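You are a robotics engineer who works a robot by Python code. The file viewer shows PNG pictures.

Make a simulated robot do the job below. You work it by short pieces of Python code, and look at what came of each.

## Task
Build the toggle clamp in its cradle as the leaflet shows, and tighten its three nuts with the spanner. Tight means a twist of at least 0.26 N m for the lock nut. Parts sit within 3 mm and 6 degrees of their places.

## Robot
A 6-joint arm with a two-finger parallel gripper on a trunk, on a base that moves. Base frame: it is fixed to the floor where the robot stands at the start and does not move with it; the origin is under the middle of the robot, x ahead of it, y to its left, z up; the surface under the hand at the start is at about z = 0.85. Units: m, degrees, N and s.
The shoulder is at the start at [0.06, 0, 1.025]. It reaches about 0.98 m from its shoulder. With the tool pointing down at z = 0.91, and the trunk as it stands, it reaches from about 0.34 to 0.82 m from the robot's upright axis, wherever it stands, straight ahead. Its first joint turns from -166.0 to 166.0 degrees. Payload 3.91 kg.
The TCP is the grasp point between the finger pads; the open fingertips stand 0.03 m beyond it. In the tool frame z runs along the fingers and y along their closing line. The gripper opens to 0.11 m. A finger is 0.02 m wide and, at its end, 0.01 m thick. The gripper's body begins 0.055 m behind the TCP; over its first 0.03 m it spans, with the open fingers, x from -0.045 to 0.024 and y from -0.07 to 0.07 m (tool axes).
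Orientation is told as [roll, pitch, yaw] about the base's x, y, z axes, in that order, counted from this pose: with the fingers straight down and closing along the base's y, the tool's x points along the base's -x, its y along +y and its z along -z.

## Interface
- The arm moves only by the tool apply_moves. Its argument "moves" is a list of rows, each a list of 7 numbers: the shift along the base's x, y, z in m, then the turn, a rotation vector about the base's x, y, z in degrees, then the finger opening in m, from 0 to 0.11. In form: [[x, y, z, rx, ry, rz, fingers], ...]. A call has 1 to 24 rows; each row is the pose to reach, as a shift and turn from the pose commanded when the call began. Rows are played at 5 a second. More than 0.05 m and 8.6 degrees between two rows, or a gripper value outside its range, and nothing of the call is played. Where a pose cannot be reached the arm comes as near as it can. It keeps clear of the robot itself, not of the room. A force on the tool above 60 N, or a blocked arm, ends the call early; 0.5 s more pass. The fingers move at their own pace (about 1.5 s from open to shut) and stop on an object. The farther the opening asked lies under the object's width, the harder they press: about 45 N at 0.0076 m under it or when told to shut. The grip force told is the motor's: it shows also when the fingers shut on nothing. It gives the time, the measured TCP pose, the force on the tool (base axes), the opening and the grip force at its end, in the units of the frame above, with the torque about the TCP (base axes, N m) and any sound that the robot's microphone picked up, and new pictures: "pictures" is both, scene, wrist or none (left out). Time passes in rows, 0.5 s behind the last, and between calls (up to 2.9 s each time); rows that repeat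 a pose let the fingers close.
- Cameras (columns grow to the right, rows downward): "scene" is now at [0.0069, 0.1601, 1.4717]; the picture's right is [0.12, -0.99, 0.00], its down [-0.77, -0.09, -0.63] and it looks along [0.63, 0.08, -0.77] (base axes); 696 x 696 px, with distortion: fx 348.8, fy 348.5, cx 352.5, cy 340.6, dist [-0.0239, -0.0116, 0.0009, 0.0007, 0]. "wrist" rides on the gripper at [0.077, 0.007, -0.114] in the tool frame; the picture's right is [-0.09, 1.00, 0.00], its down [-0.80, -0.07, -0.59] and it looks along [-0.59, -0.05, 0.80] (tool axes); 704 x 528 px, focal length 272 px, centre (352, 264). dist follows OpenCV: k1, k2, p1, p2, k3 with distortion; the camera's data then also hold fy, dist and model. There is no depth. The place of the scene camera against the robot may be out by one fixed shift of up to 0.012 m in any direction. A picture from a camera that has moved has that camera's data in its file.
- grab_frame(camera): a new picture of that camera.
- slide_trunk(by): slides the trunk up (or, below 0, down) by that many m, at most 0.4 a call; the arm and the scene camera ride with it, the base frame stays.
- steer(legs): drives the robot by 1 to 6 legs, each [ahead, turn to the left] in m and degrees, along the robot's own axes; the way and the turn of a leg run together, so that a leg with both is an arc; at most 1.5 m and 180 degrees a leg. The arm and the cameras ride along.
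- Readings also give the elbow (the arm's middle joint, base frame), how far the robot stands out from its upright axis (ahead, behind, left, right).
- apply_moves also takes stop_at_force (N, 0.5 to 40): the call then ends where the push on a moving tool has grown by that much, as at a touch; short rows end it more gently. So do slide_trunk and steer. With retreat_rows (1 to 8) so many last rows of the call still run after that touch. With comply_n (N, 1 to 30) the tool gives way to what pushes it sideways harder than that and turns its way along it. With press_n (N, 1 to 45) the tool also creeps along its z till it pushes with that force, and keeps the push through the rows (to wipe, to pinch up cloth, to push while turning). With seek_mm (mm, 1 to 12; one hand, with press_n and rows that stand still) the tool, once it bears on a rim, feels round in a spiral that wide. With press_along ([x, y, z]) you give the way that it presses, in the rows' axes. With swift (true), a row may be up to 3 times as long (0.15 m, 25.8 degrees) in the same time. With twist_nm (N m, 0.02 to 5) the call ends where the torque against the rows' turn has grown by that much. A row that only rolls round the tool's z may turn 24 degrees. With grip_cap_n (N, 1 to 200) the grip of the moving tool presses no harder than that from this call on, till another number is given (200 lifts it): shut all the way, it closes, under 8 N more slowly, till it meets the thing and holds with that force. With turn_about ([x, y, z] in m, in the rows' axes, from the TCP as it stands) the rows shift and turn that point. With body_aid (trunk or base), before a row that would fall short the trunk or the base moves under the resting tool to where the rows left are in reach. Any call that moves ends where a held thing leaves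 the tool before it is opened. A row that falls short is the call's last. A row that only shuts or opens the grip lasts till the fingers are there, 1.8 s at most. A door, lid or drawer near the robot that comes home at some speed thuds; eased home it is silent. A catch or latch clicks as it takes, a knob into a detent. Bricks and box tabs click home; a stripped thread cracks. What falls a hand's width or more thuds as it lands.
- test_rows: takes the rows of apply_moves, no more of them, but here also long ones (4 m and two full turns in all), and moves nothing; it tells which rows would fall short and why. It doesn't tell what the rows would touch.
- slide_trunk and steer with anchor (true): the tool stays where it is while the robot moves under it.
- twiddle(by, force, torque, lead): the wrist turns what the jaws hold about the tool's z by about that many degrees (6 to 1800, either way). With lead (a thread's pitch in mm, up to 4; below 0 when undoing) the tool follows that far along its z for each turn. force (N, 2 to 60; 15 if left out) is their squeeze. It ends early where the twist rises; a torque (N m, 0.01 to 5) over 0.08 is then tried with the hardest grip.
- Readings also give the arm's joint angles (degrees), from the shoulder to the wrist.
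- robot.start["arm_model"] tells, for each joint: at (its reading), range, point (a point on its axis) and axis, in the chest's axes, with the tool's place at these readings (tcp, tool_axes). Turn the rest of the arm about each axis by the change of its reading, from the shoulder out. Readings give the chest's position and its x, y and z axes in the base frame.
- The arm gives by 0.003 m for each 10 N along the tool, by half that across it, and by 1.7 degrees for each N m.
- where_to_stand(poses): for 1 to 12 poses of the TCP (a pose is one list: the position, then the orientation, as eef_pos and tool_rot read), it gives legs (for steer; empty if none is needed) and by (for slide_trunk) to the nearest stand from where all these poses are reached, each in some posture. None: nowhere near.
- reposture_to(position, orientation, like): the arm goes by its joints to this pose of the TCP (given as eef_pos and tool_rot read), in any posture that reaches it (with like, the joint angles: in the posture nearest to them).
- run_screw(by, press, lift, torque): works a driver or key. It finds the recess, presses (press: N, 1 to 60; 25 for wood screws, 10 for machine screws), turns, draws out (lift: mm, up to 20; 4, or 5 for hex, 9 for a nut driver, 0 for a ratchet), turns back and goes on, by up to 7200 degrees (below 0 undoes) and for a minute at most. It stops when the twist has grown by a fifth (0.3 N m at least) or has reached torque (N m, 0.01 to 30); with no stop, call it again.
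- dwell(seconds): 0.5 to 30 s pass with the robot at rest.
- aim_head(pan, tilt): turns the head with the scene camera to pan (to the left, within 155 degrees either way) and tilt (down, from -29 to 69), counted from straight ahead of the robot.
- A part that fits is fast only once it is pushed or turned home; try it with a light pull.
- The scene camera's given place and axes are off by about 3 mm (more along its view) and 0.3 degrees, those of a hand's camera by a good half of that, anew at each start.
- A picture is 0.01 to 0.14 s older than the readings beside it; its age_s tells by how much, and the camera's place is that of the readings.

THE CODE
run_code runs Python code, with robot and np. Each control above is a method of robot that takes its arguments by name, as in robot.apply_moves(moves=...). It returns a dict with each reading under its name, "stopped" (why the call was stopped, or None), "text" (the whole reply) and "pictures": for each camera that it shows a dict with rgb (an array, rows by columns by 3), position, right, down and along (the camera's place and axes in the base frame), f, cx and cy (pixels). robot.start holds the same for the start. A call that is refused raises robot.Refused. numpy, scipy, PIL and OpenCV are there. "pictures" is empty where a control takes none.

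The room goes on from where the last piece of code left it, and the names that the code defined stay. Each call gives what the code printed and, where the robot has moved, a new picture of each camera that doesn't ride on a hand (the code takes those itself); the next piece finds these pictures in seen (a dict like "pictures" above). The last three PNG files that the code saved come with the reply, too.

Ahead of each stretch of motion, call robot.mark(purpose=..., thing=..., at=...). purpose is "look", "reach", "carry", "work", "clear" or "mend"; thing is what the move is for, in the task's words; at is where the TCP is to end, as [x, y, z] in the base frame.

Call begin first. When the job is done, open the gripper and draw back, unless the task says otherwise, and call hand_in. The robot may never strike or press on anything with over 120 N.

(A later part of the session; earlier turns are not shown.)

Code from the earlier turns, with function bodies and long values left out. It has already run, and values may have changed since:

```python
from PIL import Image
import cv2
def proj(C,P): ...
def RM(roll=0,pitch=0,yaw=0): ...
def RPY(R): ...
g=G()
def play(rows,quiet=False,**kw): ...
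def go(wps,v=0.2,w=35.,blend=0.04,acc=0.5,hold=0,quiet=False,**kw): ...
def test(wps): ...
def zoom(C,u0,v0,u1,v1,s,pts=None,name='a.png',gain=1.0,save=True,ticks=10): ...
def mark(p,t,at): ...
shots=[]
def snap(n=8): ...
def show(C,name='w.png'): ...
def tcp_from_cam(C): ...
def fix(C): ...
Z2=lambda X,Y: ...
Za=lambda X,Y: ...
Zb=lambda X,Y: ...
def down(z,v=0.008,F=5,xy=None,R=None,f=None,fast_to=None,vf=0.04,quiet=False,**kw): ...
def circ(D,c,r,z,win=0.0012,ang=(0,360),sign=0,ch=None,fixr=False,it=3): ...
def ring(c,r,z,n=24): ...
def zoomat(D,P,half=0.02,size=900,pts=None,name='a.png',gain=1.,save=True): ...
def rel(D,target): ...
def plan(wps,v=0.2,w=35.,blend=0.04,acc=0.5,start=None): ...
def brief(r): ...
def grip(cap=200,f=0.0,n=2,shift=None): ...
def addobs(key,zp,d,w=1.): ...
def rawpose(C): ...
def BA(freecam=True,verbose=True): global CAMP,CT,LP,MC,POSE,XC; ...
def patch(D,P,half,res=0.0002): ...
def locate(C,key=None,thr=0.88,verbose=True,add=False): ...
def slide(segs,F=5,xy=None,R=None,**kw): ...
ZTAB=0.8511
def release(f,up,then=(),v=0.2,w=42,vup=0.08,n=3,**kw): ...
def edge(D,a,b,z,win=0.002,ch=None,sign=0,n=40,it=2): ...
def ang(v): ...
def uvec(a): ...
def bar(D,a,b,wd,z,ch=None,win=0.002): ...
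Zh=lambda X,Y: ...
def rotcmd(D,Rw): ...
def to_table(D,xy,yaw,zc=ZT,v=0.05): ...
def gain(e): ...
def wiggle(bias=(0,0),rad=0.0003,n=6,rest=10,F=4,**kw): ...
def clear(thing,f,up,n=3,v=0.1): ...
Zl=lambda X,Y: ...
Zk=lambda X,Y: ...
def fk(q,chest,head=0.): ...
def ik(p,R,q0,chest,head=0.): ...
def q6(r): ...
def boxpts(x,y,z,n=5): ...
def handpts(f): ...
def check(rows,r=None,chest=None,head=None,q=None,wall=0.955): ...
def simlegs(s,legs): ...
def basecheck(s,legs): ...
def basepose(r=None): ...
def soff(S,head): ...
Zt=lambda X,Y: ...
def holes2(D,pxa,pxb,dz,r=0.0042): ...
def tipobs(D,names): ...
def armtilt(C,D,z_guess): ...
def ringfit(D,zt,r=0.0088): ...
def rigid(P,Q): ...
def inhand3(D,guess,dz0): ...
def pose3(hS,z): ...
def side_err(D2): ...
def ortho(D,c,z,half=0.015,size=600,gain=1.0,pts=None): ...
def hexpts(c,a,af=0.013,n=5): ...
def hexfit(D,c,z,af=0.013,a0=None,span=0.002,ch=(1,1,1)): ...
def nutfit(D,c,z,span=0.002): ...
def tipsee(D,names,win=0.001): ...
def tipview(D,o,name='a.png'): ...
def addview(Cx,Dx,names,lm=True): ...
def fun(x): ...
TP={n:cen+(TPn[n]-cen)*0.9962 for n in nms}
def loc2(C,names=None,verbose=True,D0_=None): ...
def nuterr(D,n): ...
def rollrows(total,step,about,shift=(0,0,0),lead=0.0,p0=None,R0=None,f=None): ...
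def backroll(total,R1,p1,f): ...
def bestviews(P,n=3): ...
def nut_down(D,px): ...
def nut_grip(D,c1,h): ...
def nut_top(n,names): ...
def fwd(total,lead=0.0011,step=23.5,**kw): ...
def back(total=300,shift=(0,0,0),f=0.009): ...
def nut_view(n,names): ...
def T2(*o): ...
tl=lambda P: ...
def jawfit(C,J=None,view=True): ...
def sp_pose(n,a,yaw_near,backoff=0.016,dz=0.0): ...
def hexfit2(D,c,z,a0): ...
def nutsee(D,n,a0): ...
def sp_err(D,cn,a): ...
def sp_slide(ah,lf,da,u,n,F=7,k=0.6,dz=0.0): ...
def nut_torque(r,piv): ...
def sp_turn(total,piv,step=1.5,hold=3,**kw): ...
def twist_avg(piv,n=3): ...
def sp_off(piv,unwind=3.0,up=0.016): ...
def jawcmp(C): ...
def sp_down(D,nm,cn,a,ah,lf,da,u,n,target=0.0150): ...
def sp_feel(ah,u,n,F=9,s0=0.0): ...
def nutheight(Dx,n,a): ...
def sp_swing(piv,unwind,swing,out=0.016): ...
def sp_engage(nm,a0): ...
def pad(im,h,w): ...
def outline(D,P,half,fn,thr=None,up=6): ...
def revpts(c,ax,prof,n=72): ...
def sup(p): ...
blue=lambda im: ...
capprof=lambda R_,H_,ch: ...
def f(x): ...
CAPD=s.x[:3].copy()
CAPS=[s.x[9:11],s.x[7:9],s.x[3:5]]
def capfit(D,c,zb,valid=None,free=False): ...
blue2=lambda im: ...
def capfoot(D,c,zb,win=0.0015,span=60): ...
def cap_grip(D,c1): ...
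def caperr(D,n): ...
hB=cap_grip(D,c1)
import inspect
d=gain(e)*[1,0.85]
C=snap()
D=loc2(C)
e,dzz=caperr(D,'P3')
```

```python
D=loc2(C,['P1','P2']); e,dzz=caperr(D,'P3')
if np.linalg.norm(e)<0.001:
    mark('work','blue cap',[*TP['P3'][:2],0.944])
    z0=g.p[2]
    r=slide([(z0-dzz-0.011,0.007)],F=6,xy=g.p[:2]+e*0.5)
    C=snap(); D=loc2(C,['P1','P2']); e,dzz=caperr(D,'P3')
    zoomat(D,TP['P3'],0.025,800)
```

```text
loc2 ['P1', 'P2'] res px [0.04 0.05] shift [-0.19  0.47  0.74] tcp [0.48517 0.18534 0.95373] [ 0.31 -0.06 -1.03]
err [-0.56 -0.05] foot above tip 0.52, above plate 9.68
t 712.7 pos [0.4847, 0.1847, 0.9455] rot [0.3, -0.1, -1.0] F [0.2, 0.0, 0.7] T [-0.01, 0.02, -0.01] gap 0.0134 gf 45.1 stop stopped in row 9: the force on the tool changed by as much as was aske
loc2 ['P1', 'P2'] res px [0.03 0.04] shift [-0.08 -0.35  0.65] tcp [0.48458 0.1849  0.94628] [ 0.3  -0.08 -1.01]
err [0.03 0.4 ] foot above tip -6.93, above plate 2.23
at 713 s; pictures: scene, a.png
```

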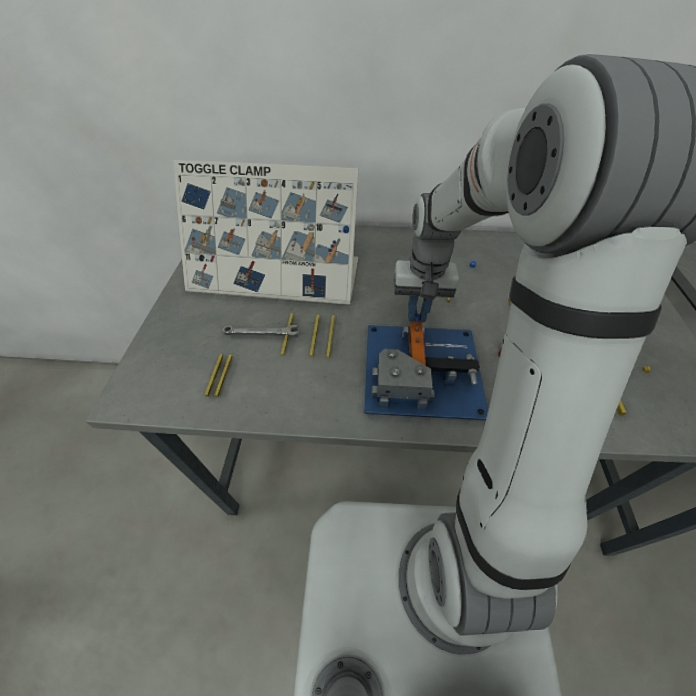

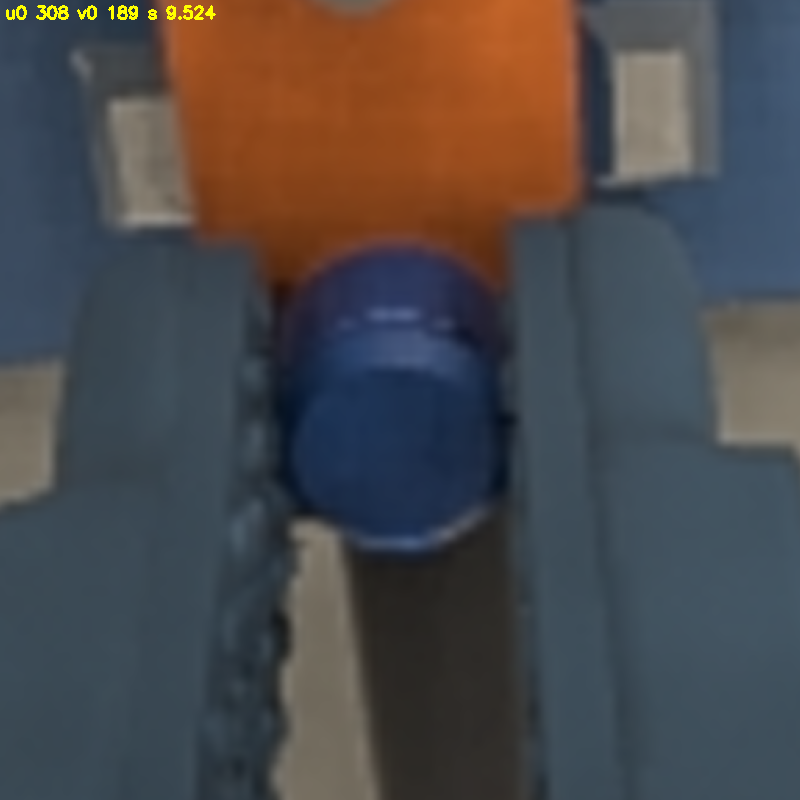

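```python
z0=g.p[2]
rows=[(np.r_[g.p[:2],z],g.R,g.f) for z in np.r_[np.linspace(z0,z0-0.008,6)[1:],z0-0.008,z0-0.008]]
r=play(rows,stop_at_force=30)
C=snap(); D=loc2(C,['P1','P2']); e,dzz=caperr(D,'P3')
zoomat(D,TP['P3'],0.025,800)
```

```text
t 714.2 pos [0.4842, 0.1853, 0.9442] rot [0.3, -0.2, -1.0] F [-0.7, -0.4, 17.2] T [-0.02, 0.1, 0.02] gap 0.0134 gf 44.8 stop 
    mean force: [-1.04, 0.02, 16.99] | heard: snap
loc2 ['P1'] res px [0.] shift [0.37 0.11 0.05] tcp [0.48478 0.18515 0.94504] [ 0.33 -0.19 -0.99]
err [-0.24  0.14] foot above tip -8.17, above plate 0.99
at 714 s; pictures: scene, a.png
```

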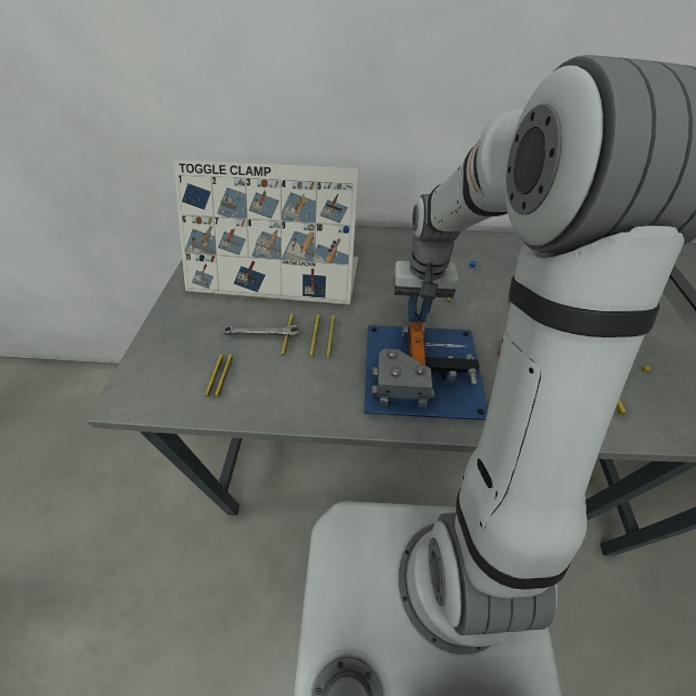

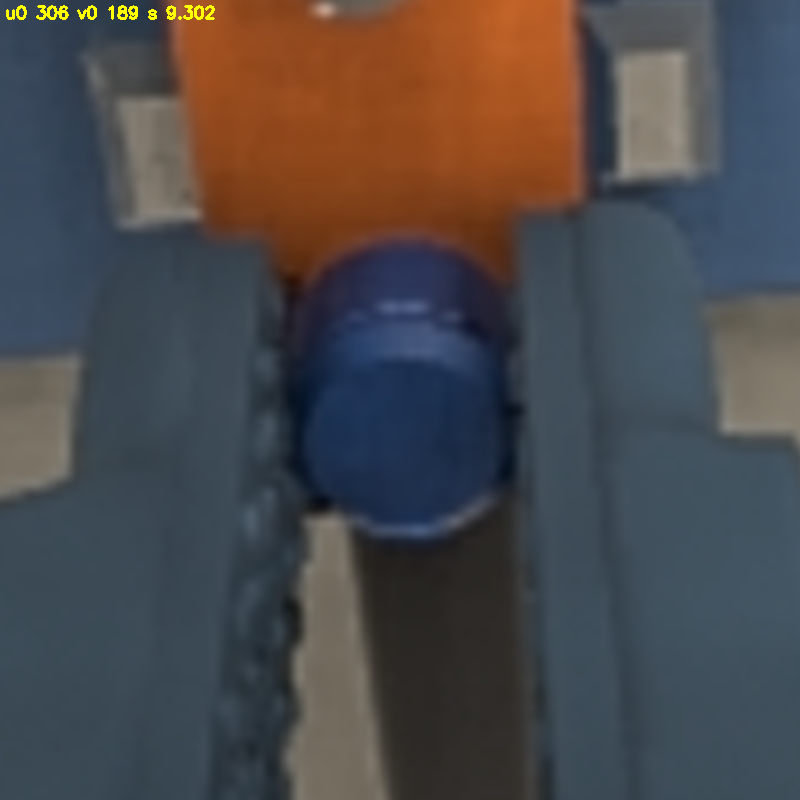

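```python
p=g.p.copy()
rows=[(np.r_[p[:2],z],g.R,g.f) for z in [0.941,0.9445,0.9462,0.9462,0.9462]]
r=play(rows)
```

```text
t 715.3 pos [0.4844, 0.1853, 0.9442] rot [0.3, 0.1, -1.1] F [-0.2, -0.2, -2.1] T [-0.02, 0.04, 0.0] gap 0.0134 gf 45.0 stop 
    mean force: [-0.05, -0.27, -2.46]
at 715 s; pictures: scene
```

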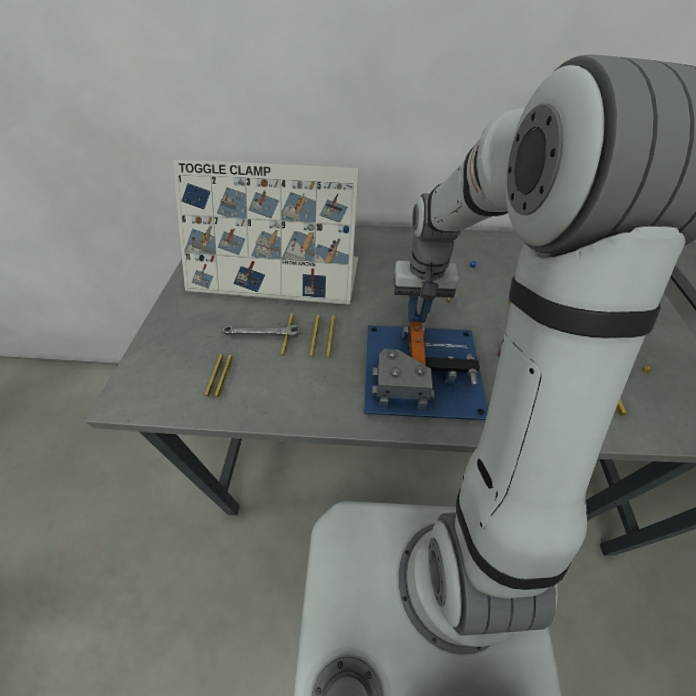

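```python
for l in g.log[-16:]: print(l[0].round(4),RPY(l[1]).round(1),l[2],l[3]['t'])
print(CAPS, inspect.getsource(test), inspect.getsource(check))
for c in CAPS[1:]:
    for yaw in [0]:
        test([([c[0],c[1],0.912],RM(0,0,yaw),0.03),([c[0],c[1],0.883],None,None)])
```

```text
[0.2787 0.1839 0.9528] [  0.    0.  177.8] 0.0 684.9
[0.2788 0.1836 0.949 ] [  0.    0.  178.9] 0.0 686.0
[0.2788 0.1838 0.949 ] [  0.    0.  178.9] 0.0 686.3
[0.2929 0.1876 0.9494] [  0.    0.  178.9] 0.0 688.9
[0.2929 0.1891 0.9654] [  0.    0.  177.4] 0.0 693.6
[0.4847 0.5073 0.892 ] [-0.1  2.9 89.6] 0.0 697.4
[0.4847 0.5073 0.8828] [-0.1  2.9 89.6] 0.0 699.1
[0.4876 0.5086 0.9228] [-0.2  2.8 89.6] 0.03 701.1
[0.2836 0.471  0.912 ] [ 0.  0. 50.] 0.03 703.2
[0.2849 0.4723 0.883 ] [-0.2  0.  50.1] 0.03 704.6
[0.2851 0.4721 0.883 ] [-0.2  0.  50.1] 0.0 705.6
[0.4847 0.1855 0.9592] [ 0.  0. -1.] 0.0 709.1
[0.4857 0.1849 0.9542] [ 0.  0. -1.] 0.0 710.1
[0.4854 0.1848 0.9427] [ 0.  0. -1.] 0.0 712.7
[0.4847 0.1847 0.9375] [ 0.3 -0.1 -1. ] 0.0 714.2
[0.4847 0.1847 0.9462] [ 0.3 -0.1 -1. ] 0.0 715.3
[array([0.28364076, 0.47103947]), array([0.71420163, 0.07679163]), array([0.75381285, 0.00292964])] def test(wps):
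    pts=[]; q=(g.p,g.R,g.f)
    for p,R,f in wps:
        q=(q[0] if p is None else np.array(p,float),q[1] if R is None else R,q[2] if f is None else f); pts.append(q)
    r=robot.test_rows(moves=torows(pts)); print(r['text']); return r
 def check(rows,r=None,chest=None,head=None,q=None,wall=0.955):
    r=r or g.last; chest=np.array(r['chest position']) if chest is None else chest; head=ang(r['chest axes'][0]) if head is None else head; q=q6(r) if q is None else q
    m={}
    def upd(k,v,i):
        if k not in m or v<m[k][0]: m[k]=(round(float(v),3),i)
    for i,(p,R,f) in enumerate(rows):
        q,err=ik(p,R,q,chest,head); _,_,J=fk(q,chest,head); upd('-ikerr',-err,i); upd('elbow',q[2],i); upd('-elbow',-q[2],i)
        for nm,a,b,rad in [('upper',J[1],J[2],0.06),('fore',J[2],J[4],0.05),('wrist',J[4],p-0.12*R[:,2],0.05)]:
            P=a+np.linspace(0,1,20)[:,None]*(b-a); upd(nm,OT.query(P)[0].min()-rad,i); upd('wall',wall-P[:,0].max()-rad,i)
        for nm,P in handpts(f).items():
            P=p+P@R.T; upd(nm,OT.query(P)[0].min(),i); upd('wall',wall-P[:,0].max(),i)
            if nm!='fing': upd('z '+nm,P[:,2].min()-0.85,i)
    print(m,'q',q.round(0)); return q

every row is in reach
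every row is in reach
at 715 s; pictures: scene
```

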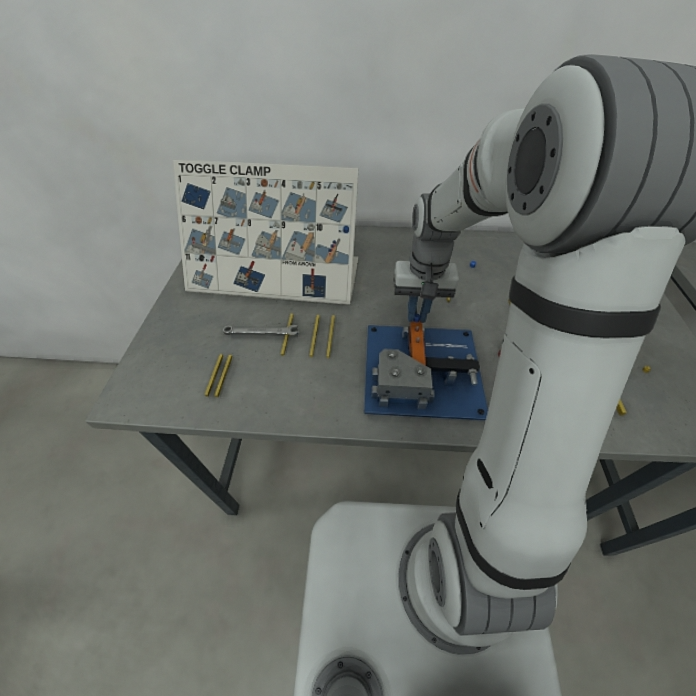

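```python
c=CAPS[1]
mark('clear','blue cap',[g.p[0],g.p[1],0.975])
p=np.r_[g.p[:2],0.9448]
play([(p,g.R,0.03)]*2,quiet=True)
mark('reach','blue cap',[c[0],c[1],0.883])
wps=[(p+[0,0,0.028],None,0.03),([0.66,0.103,0.965],RM(0,0,0),None),([c[0],c[1],0.935],None,None),([c[0],c[1],0.912],None,None)]
rows=plan(wps,v=[0.12,0.22,0.18,0.09]); check(rows)
r=play(rows)
C=snap(); D=fix(C); print(D['tcp'][0],RPY(D['tcp'][1]))
c1,q=capfit(D,c,ZTAB); print(c1,q,(c1-c)*1000)
c2,q2=capfoot(D,c1,ZTAB); print(c2,q2)
zoomat(D,[*c1,ZTAB+0.006],0.03,700,pts=[[*c1,ZTAB+0.012]]); show(C)
```

```text
{'-ikerr': (-0.0, 11), 'elbow': (62.443, 10), '-elbow': (-114.31, 0), 'upper': (0.375, 11), 'wall': (0.191, 11), 'fore': (0.183, 6), 'wrist': (0.167, 5), 'fing': (0.155, 3), 'body': (0.123, 4), 'z body': (0.117, 11), 'cam': (0.203, 6), 'z cam': (0.162, 11)} q [ 5. 50. 63.  0. 68. -6.]
t 718.6 pos [0.715, 0.077, 0.911] rot [0.1, 0.4, -0.1] F [-0.6, 1.4, -0.5] T [0.04, 0.02, 0.02] gap 0.0296 gf 0.1 stop 
[0.71476619 0.07761601 0.9109441 ] [ 0.02697381  0.46608604 -0.08048341]
[0.7137751  0.07816446] 0.1689701979453953 [-0.42653805  1.37282997]
[0.7136115  0.07811813] 0.019825914398543188
at 719 s; pictures: scene, a.png, w.png
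```

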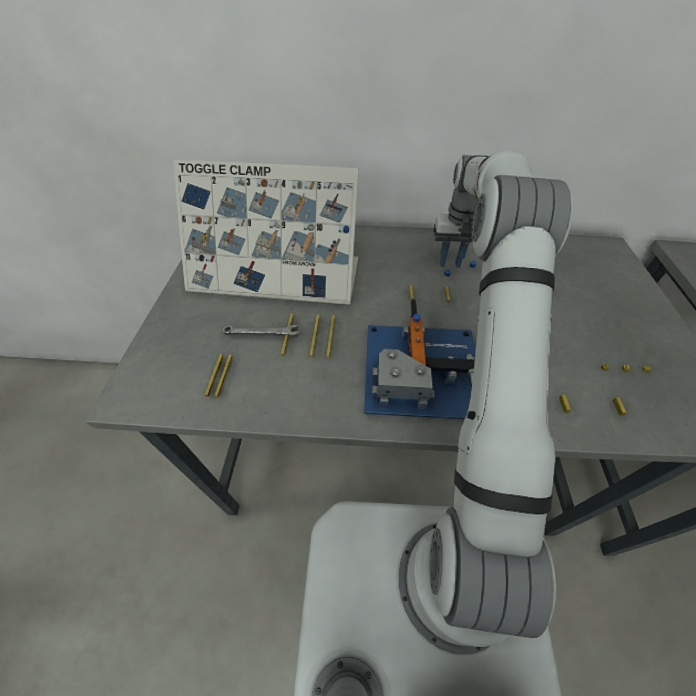

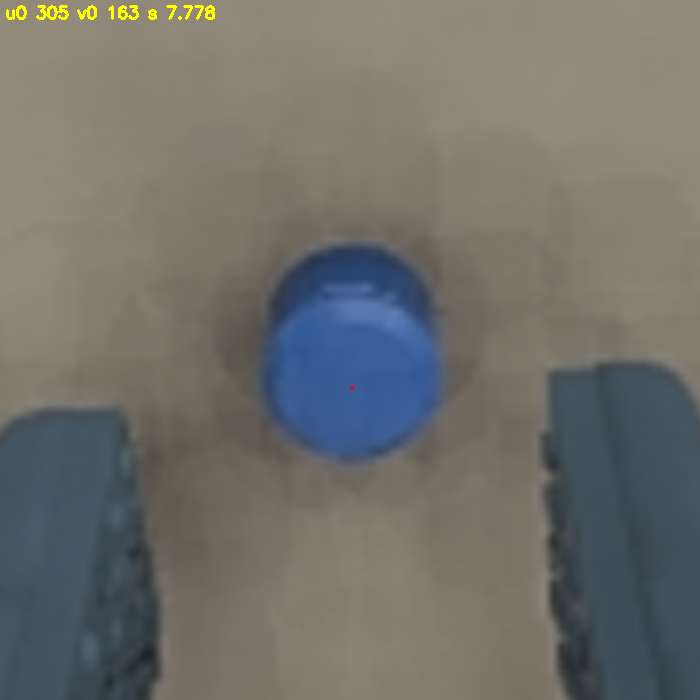

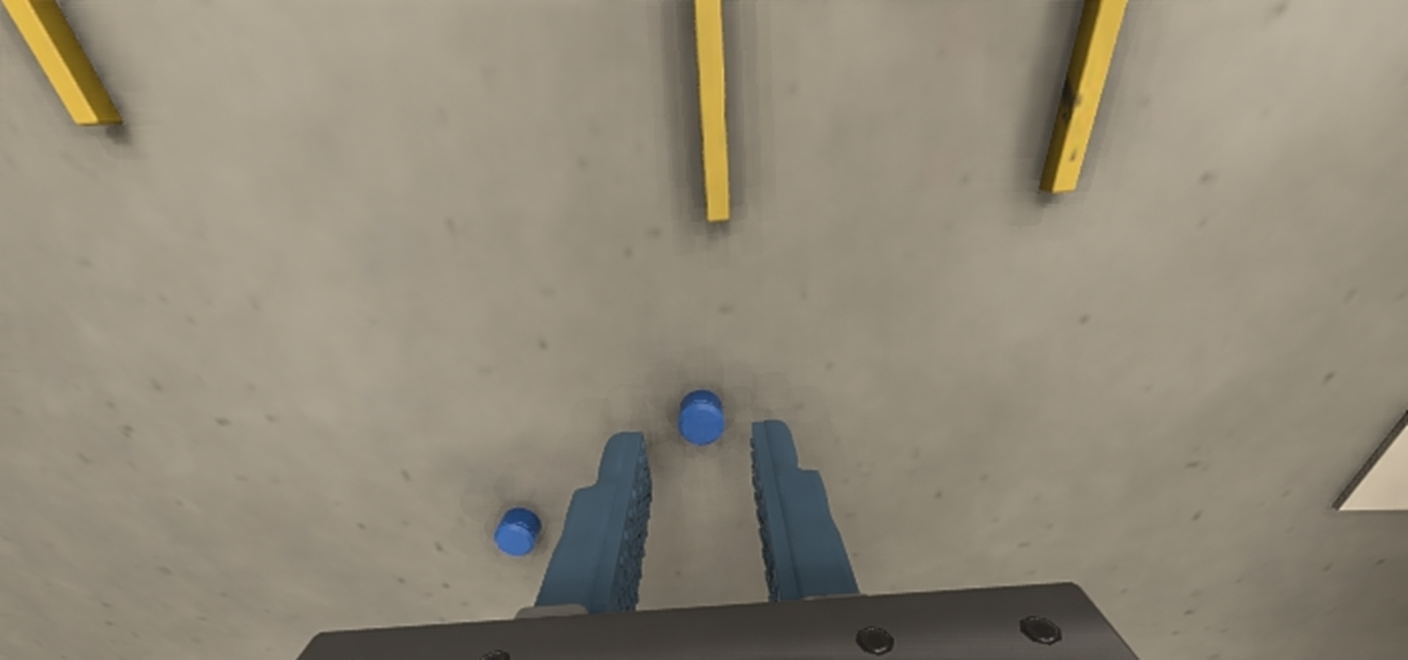

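```python
c3,q3=capfit(D,CAPS[2],ZTAB); print('cap3',c3,q3); CAPS[2]=c3
c1=(c1+c2)/2
tg=rel(D,[*c1,0.883]); Rg=RM(0,-0.3,0)
r=go([(tg,Rg,None)],v=0.045,acc=0.3)
C=snap(); D=fix(C); c1,q=capfoot(D,c1,ZTAB); pT,RT=D['tcp']; h=RT.T@(np.r_[c1,ZTAB]-pT); print(pT,RPY(RT),h*1000,q)
if abs(h[0])<0.002 and abs(h[1])<0.003:
    hB=cap_grip(D,c1)
zoomat(fix(shots[-1]),[*c1,ZTAB+0.006],0.03,700)
```

```text
cap3 [0.7544446  0.00352483] 0.15328123642908129
t 720.0 pos [0.7133, 0.0766, 0.8831] rot [0.0, 0.0, 0.0] F [-0.3, -1.2, -0.1] T [-0.01, 0.02, -0.01] gap 0.0296 gf 0.0 stop 
[0.71333861 0.07749609 0.88347163] [ 0.03186409 -0.02163601 -0.05054633] [-0.26226672 -0.20142422 32.37162315] 0.022172572009545734
t 721.0 pos [0.7137, 0.0768, 0.8847] rot [0.0, 0.0, 0.0] F [0.4, 0.5, -1.5] T [-0.01, 0.03, 0.01] gap 0.0136 gf 44.8 stop 
foot in tool [-0.17  0.1  33.08] 0.05
at 721 s; pictures: scene, a.png
```

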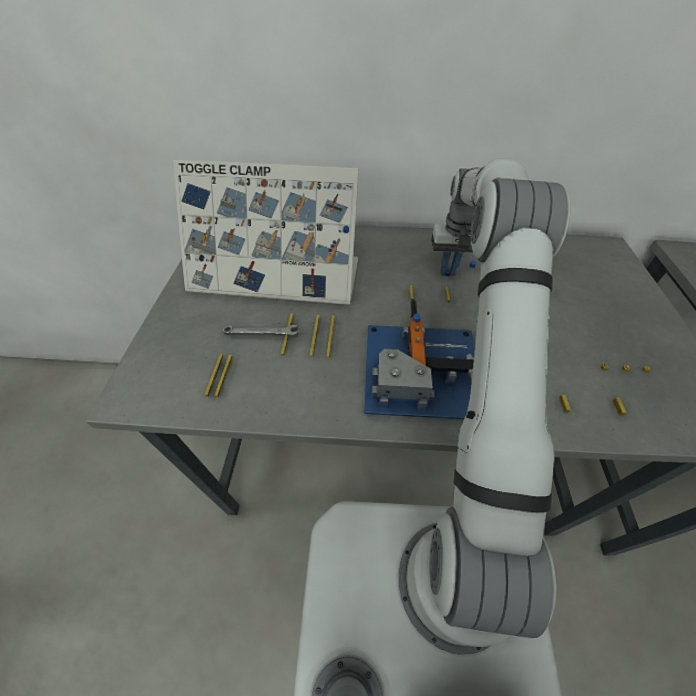

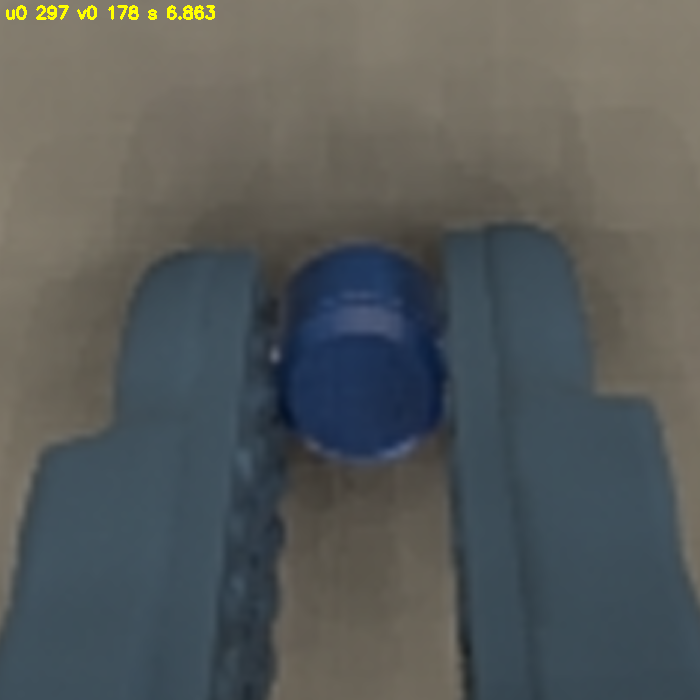

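```python
T=TP['P2']; mark('carry','blue cap',[T[0],T[1],0.945])
p=g.p.copy(); Rg=RM(0,0,-1)
wps=[(p+[0,0,0.03],None,None),([p[0]-0.04,p[1]+0.017,0.975],None,None),([T[0]+0.012,T[1]-0.005,0.99],Rg,None),([T[0],T[1],0.98],None,None),([T[0],T[1],0.961],None,None)]
rows=plan(wps,v=[0.12,0.2,0.22,0.08,0.05]); check(rows)
r=play(rows)
C=snap(); D=loc2(C,['A','B','C','P1']); e,dzz=caperr(D,'P2'); show(C)
```

```text
{'-ikerr': (-0.0, 13), 'elbow': (64.639, 1), '-elbow': (-118.259, 13), 'upper': (0.37, 0), 'wall': (0.192, 0), 'fore': (0.188, 3), 'wrist': (0.174, 5), 'fing': (0.178, 7), 'body': (0.132, 6), 'z body': (0.093, 0), 'cam': (0.206, 3), 'z cam': (0.138, 0)} q [ -6.  12. 118.   0.  50.   6.]
t 724.1 pos [0.4566, 0.1858, 0.9625] rot [-0.1, 0.4, -1.1] F [0.2, -0.3, -0.6] T [0.0, 0.01, 0.01] gap 0.0136 gf 44.9 stop 
loc2 ['A'] res px [0.01] shift [0.2  0.5  0.14] tcp [0.45686 0.18606 0.96211] [-0.17  0.38 -1.08]
err [ 0.19 -0.07] foot above tip 7.89, above plate 17.03
at 724 s; pictures: scene, w.png
```

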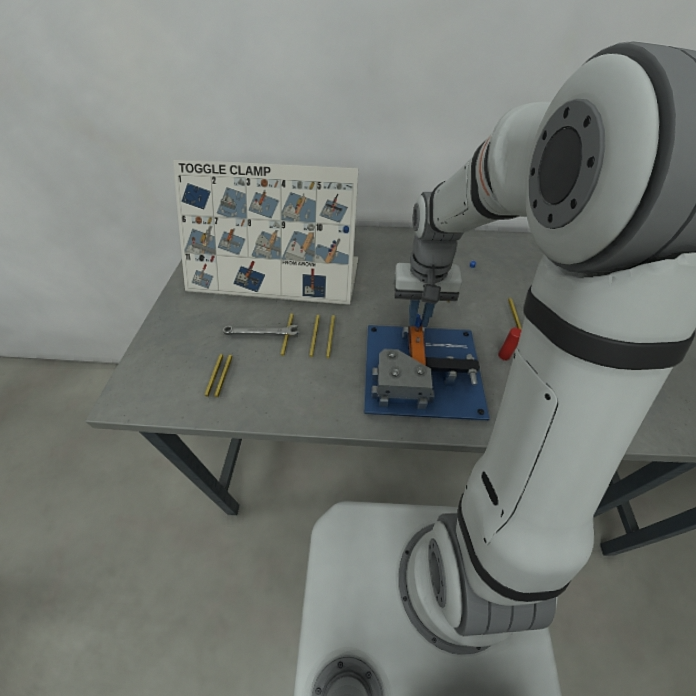

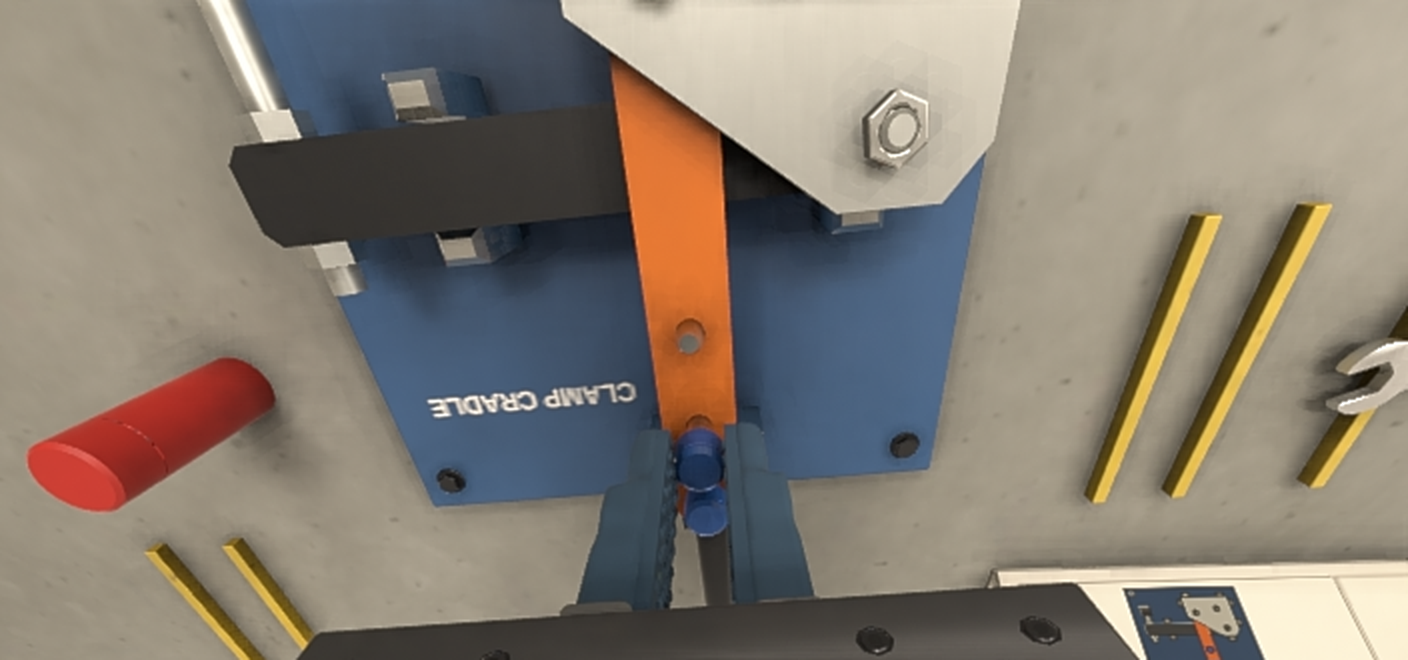

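```python
print(tipsee(D,['P1']),TP['P1'],TP['P2'])
im=ortho(D,TP['P1'],TP['P1'][2],0.01,500,pts=[TP['P1']]); im2=ortho(D,TP['P2'],0.912,0.01,500,pts=[TP['P2']])
Image.fromarray(np.hstack([im,im2])).save('a.png')
```

```text
{'P1': (array([0.42674508, 0.18613161]), np.float64(0.0030339478475718616), 0.05741580941917288)} [0.42700302 0.18650885 0.92111334] [0.45700358 0.18599845 0.92113661]
at 724 s; pictures: a.png
```

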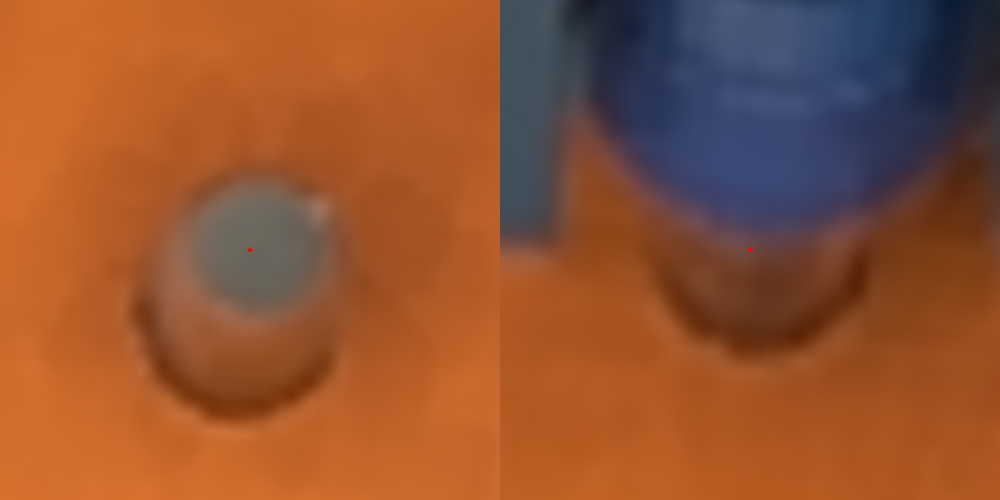

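```python
def seat_cap(n,e,dzz):
    T=TP[n]; mark('work','blue cap',[T[0],T[1],0.9445]); z0=g.p[2]
    r=slide([(z0-dzz+0.001,0.02),(z0-dzz-0.012,0.008)],F=6,xy=g.p[:2]+e)
    if r['eef_pos'][2]>0.912+hB[2]+0.004:
        print('stopped high'); return r
    z0=g.p[2]; zt=0.912+hB[2]-0.0068
    rows=[(np.r_[g.p[:2],z],g.R,g.f) for z in np.r_[np.linspace(z0,zt,6)[1:],zt,zt]]
    return play(rows,stop_at_force=30)
r=seat_cap('P2',np.array([0.0001,-0.00025]),dzz)
C=snap(); D=fix(C); e,dzz=caperr(D,'P2'); zoomat(D,TP['P2'],0.035,800)
```

```text
t 726.7 pos [0.4581, 0.1852, 0.9484] rot [-0.1, 0.4, -1.1] F [-0.2, -0.2, 0.7] T [0.01, -0.02, -0.03] gap 0.0136 gf 44.7 stop stopped in row 10: the force on the tool changed by as much as was ask
t 728.2 pos [0.4563, 0.1857, 0.9469] rot [-0.2, 0.0, -1.1] F [-2.3, -1.3, 21.9] T [0.0, 0.01, 0.01] gap 0.0136 gf 44.9 stop 
    mean force: [-1.67, -0.04, 22.53] | heard: snap
err [0.73 0.18] foot above tip -7.42, above plate 1.72
at 728 s; pictures: scene, a.png
```

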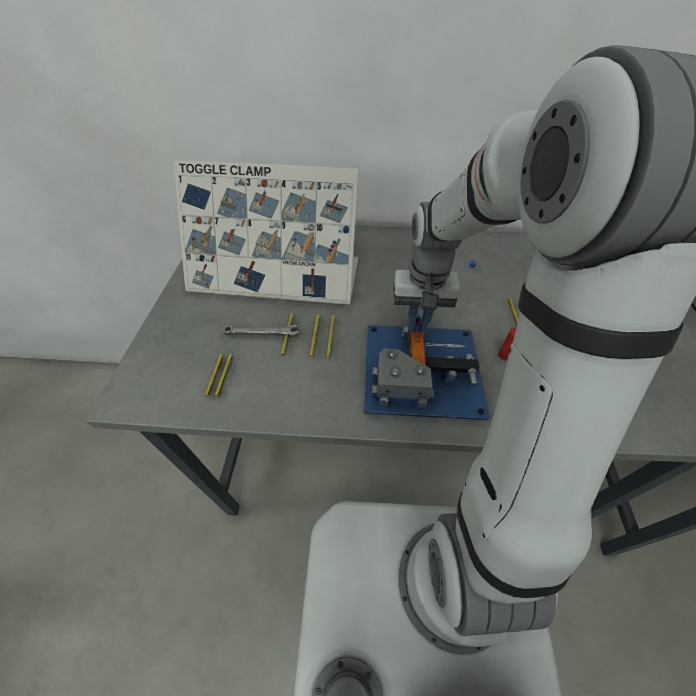

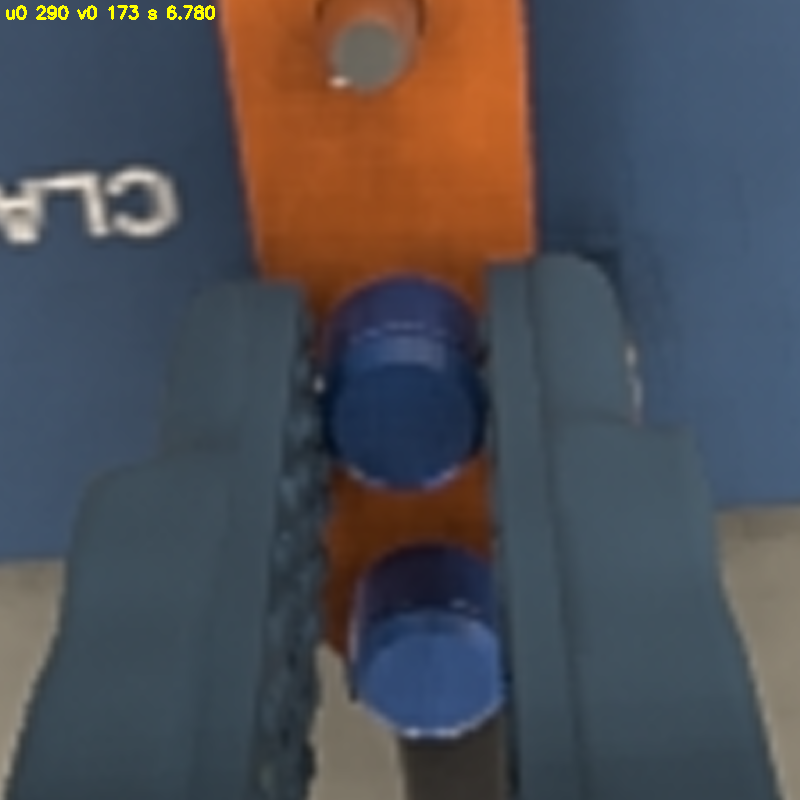

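```python
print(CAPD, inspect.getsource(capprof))
D2=loc2(C,['A','P1']); caperr(D2,'P2')
print(tipsee(D2,['P1','A']))
def drawcap(D,c,zb,im,u0,v0,s,col=(255,0,0)):
    for rr,z in capprof(*CAPD):
        t=np.linspace(0,2*np.pi,40); P=np.c_[c[0]+rr*np.cos(t),c[1]+rr*np.sin(t),np.full(40,zb+z)]
        for a,b in proj(D,P): cv2.circle(im,(int(round((a-u0)*s)),int(round((b-v0)*s))),1,col,-1)
print(capprof(*CAPD))
im=zoom(D2,320,205,380,290,12,save=False,ticks=0,gain=1.3)
try:
    drawcap(D2,TP['P2'],0.912,im,320,205,12); drawcap(D2,TP['P3'],0.912,im,320,205,12)
except Exception as ex: print(ex)
Image.fromarray(im).save('a.png')
```

```text
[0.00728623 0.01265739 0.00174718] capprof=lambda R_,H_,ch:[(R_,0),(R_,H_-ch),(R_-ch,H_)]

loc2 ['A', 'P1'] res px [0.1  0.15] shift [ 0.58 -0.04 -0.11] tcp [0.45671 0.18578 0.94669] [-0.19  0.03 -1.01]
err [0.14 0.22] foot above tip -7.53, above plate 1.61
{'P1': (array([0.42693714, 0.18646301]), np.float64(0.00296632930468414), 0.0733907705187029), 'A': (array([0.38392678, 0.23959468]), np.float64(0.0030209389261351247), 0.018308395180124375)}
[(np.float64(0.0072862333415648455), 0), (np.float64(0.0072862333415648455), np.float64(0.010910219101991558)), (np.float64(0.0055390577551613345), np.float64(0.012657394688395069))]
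at 728 s; pictures: a.png
```

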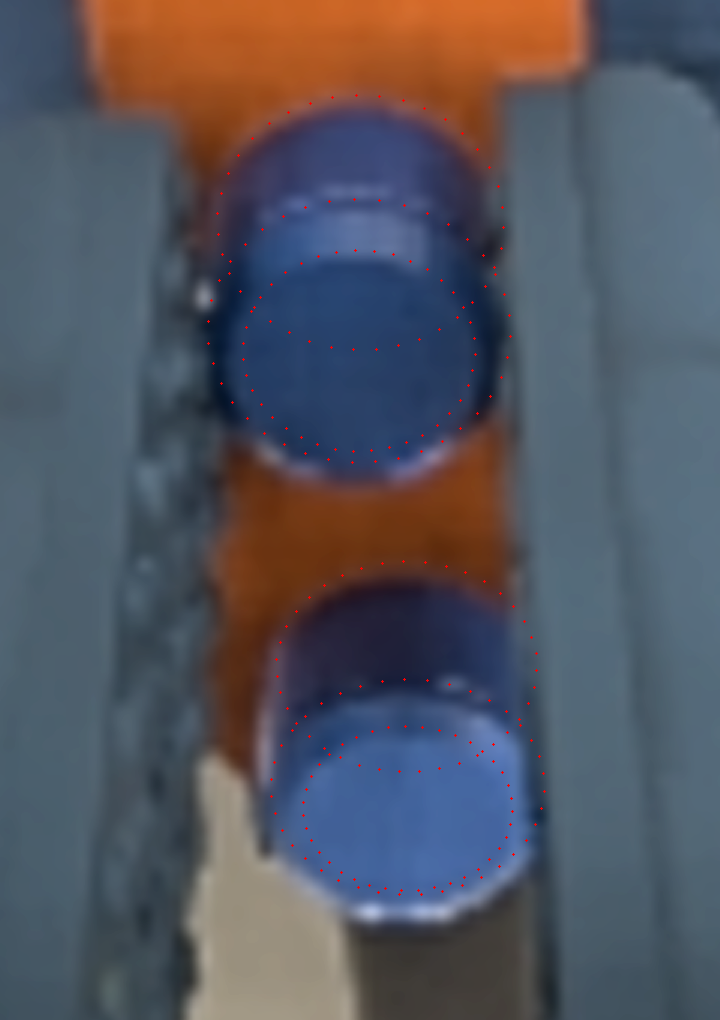

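```python
def pull_cap(F):
    p=g.p.copy(); zn=p[2]+F*0.00036
    r=play([(np.r_[p[:2],z],g.R,g.f) for z in [(p[2]+zn)/2,zn,zn+0.0018,zn+0.0018,zn+0.0018]]); return r,zn
r,zn=pull_cap(22.5)
```

```text
t 729.3 pos [0.4565, 0.1858, 0.947] rot [-0.2, 0.4, -1.1] F [-0.5, 0.0, -0.5] T [-0.01, -0.01, -0.01] gap 0.0136 gf 44.9 stop 
    mean force: [-0.24, -0.04, 0.05]
at 729 s; pictures: scene
```

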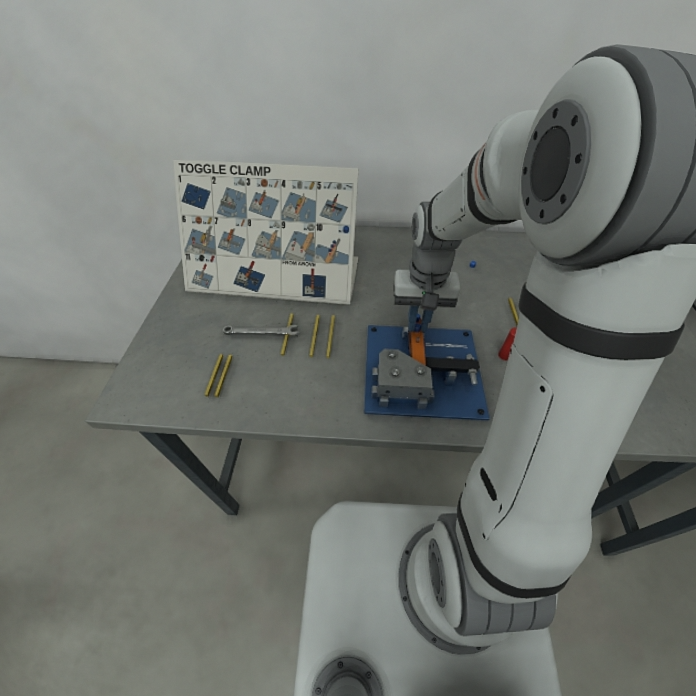

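```python
r=play([(g.p+[0,0,0.0013],g.R,g.f)]*3)
```

```text
t 730.0 pos [0.4566, 0.1861, 0.947] rot [-0.4, 0.3, -1.1] F [-0.2, -1.8, -4.9] T [-0.1, -0.02, 0.02] gap 0.0136 gf 45.0 stop 
    mean force: [0.32, -3.02, -4.78]
at 730 s; pictures: scene
```

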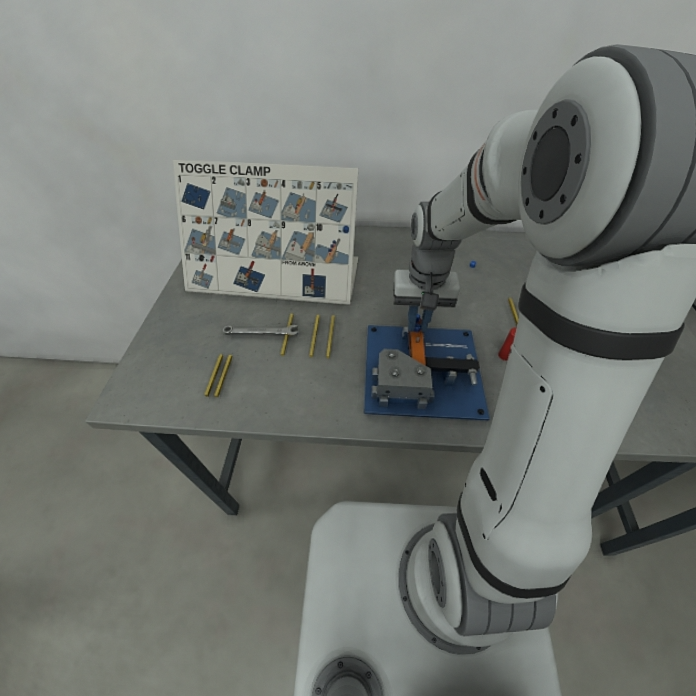

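```python
c=CAPS[2]
mark('clear','blue cap',[g.p[0],g.p[1],0.975])
p=np.r_[g.p[:2],0.9478]
play([(p,g.R,0.03)]*2,quiet=True)
mark('reach','blue cap',[c[0],c[1],0.883])
wps=[(p+[0,0,0.03],None,0.03),([0.695,0.04,0.968],RM(0,-0.3,0),None),([c[0],c[1],0.935],None,None),([c[0],c[1],0.912],None,None)]
rows=plan(wps,v=[0.12,0.22,0.18,0.09]); check(rows)
r=play(rows)
C=snap(); D=fix(C); print(D['tcp'][0],RPY(D['tcp'][1]))
c1,q=capfit(D,c,ZTAB); print(c1,q,(c1-c)*1000)
c2,q2=capfoot(D,c1,ZTAB); print(c2,q2)
zoomat(D,[*c1,ZTAB+0.006],0.03,700,pts=[[*c1,ZTAB+0.012]]); show(C); Dpad2=D
```

```text
{'-ikerr': (-0.0, 13), 'elbow': (41.275, 12), '-elbow': (-118.432, 0), 'upper': (0.345, 12), 'wall': (0.151, 12), 'fore': (0.216, 6), 'wrist': (0.195, 5), 'fing': (0.176, 3), 'body': (0.147, 4), 'z body': (0.117, 13), 'cam': (0.237, 6), 'z cam': (0.161, 13)} q [ 11.  60.  42.   0.  78. -11.]
t 734.0 pos [0.7537, 0.0035, 0.9101] rot [0.1, -0.5, 0.0] F [0.3, 0.0, 0.0] T [0.0, 0.02, -0.02] gap 0.0298 gf 0.0 stop 
[0.75349058 0.00325444 0.91072811] [ 0.10963691 -0.49767638 -0.00865313]
[0.75470992 0.00262787] 0.17103535327083128 [ 0.26531458 -0.89696007]
[0.75455884 0.00268295] 0.039460881785335966
at 734 s; pictures: scene, a.png, w.png
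```

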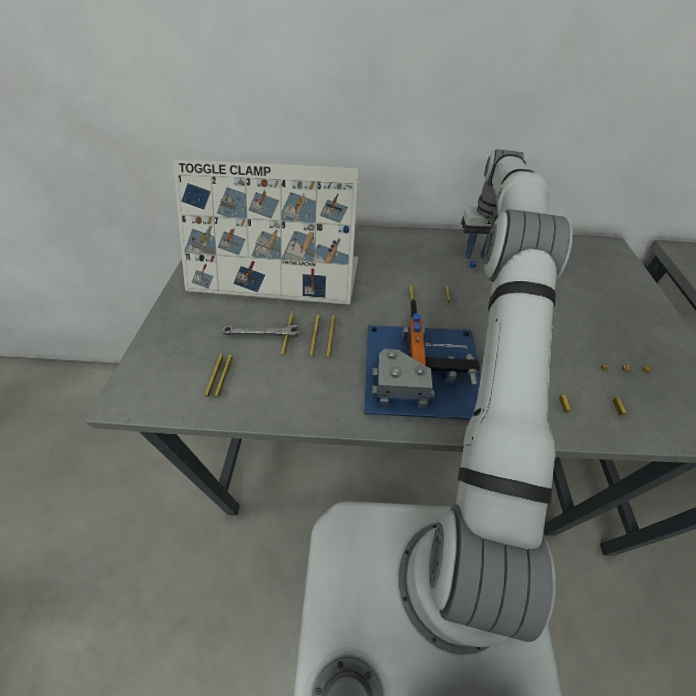

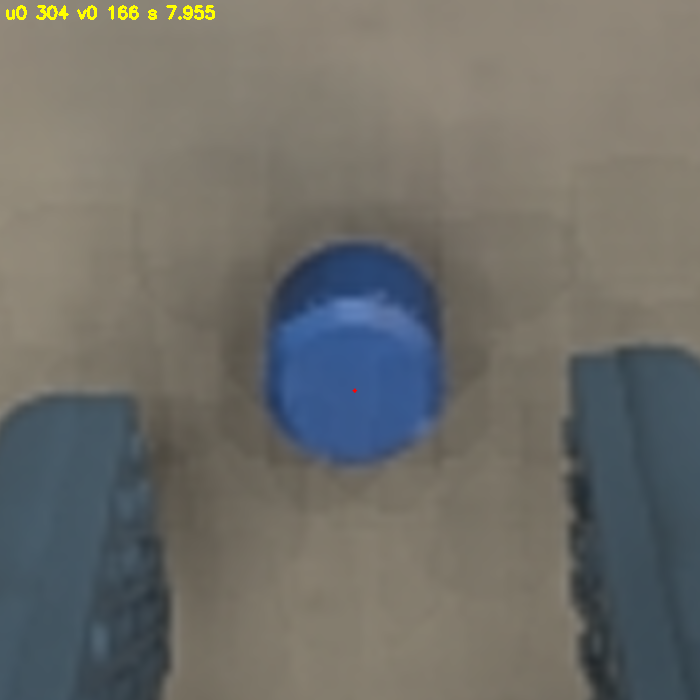

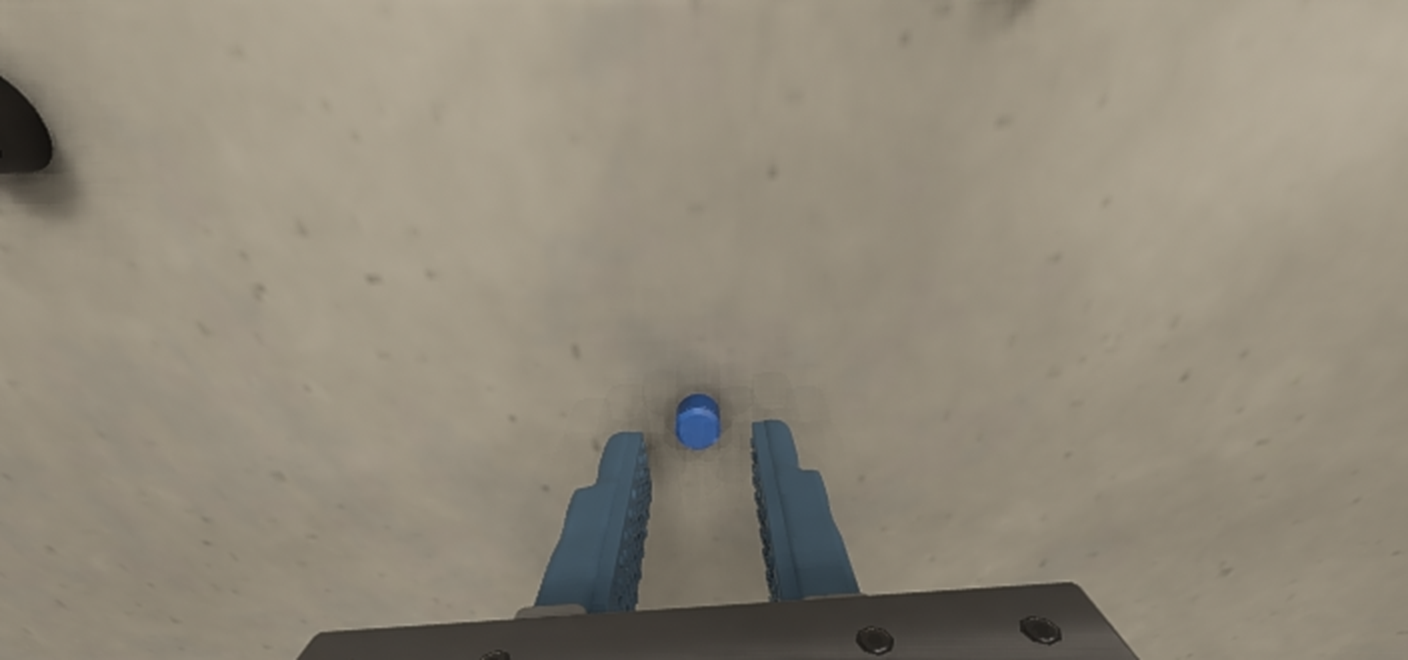

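```python
c1=(c1+c2)/2
tg=rel(D,[*c1,0.8828]); Rg=RM(0,0.1,0)
r=go([(tg,Rg,None)],v=0.045,acc=0.3)
C=snap(); D=fix(C); c1,q=capfoot(D,c1,ZTAB); pT,RT=D['tcp']; h=RT.T@(np.r_[c1,ZTAB]-pT); print(pT,RPY(RT),h*1000,q)
if abs(h[0])<0.002 and abs(h[1])<0.003:
    hB=cap_grip(D,c1)
zoomat(fix(shots[-1]),[*c1,ZTAB+0.006],0.03,700)
```

```text
t 735.5 pos [0.7536, 0.0026, 0.8827] rot [0.1, 0.0, 0.0] F [-0.8, 0.4, 0.2] T [0.03, 0.01, 0.03] gap 0.0298 gf 0.0 stop 
[0.75413296 0.00322876 0.88240426] [ 0.13857001  0.05886767 -0.03631805] [-0.45779259 -0.13643798 31.30356837] 0.017030618709127622
t 736.4 pos [0.7541, 0.0026, 0.8828] rot [0.1, 0.0, 0.0] F [0.8, -0.6, 0.6] T [-0.05, 0.03, 0.0] gap 0.0137 gf 44.7 stop 
foot in tool [-9.000e-02 -1.000e-02  3.135e+01] 0.05
at 736 s; pictures: scene, a.png
```

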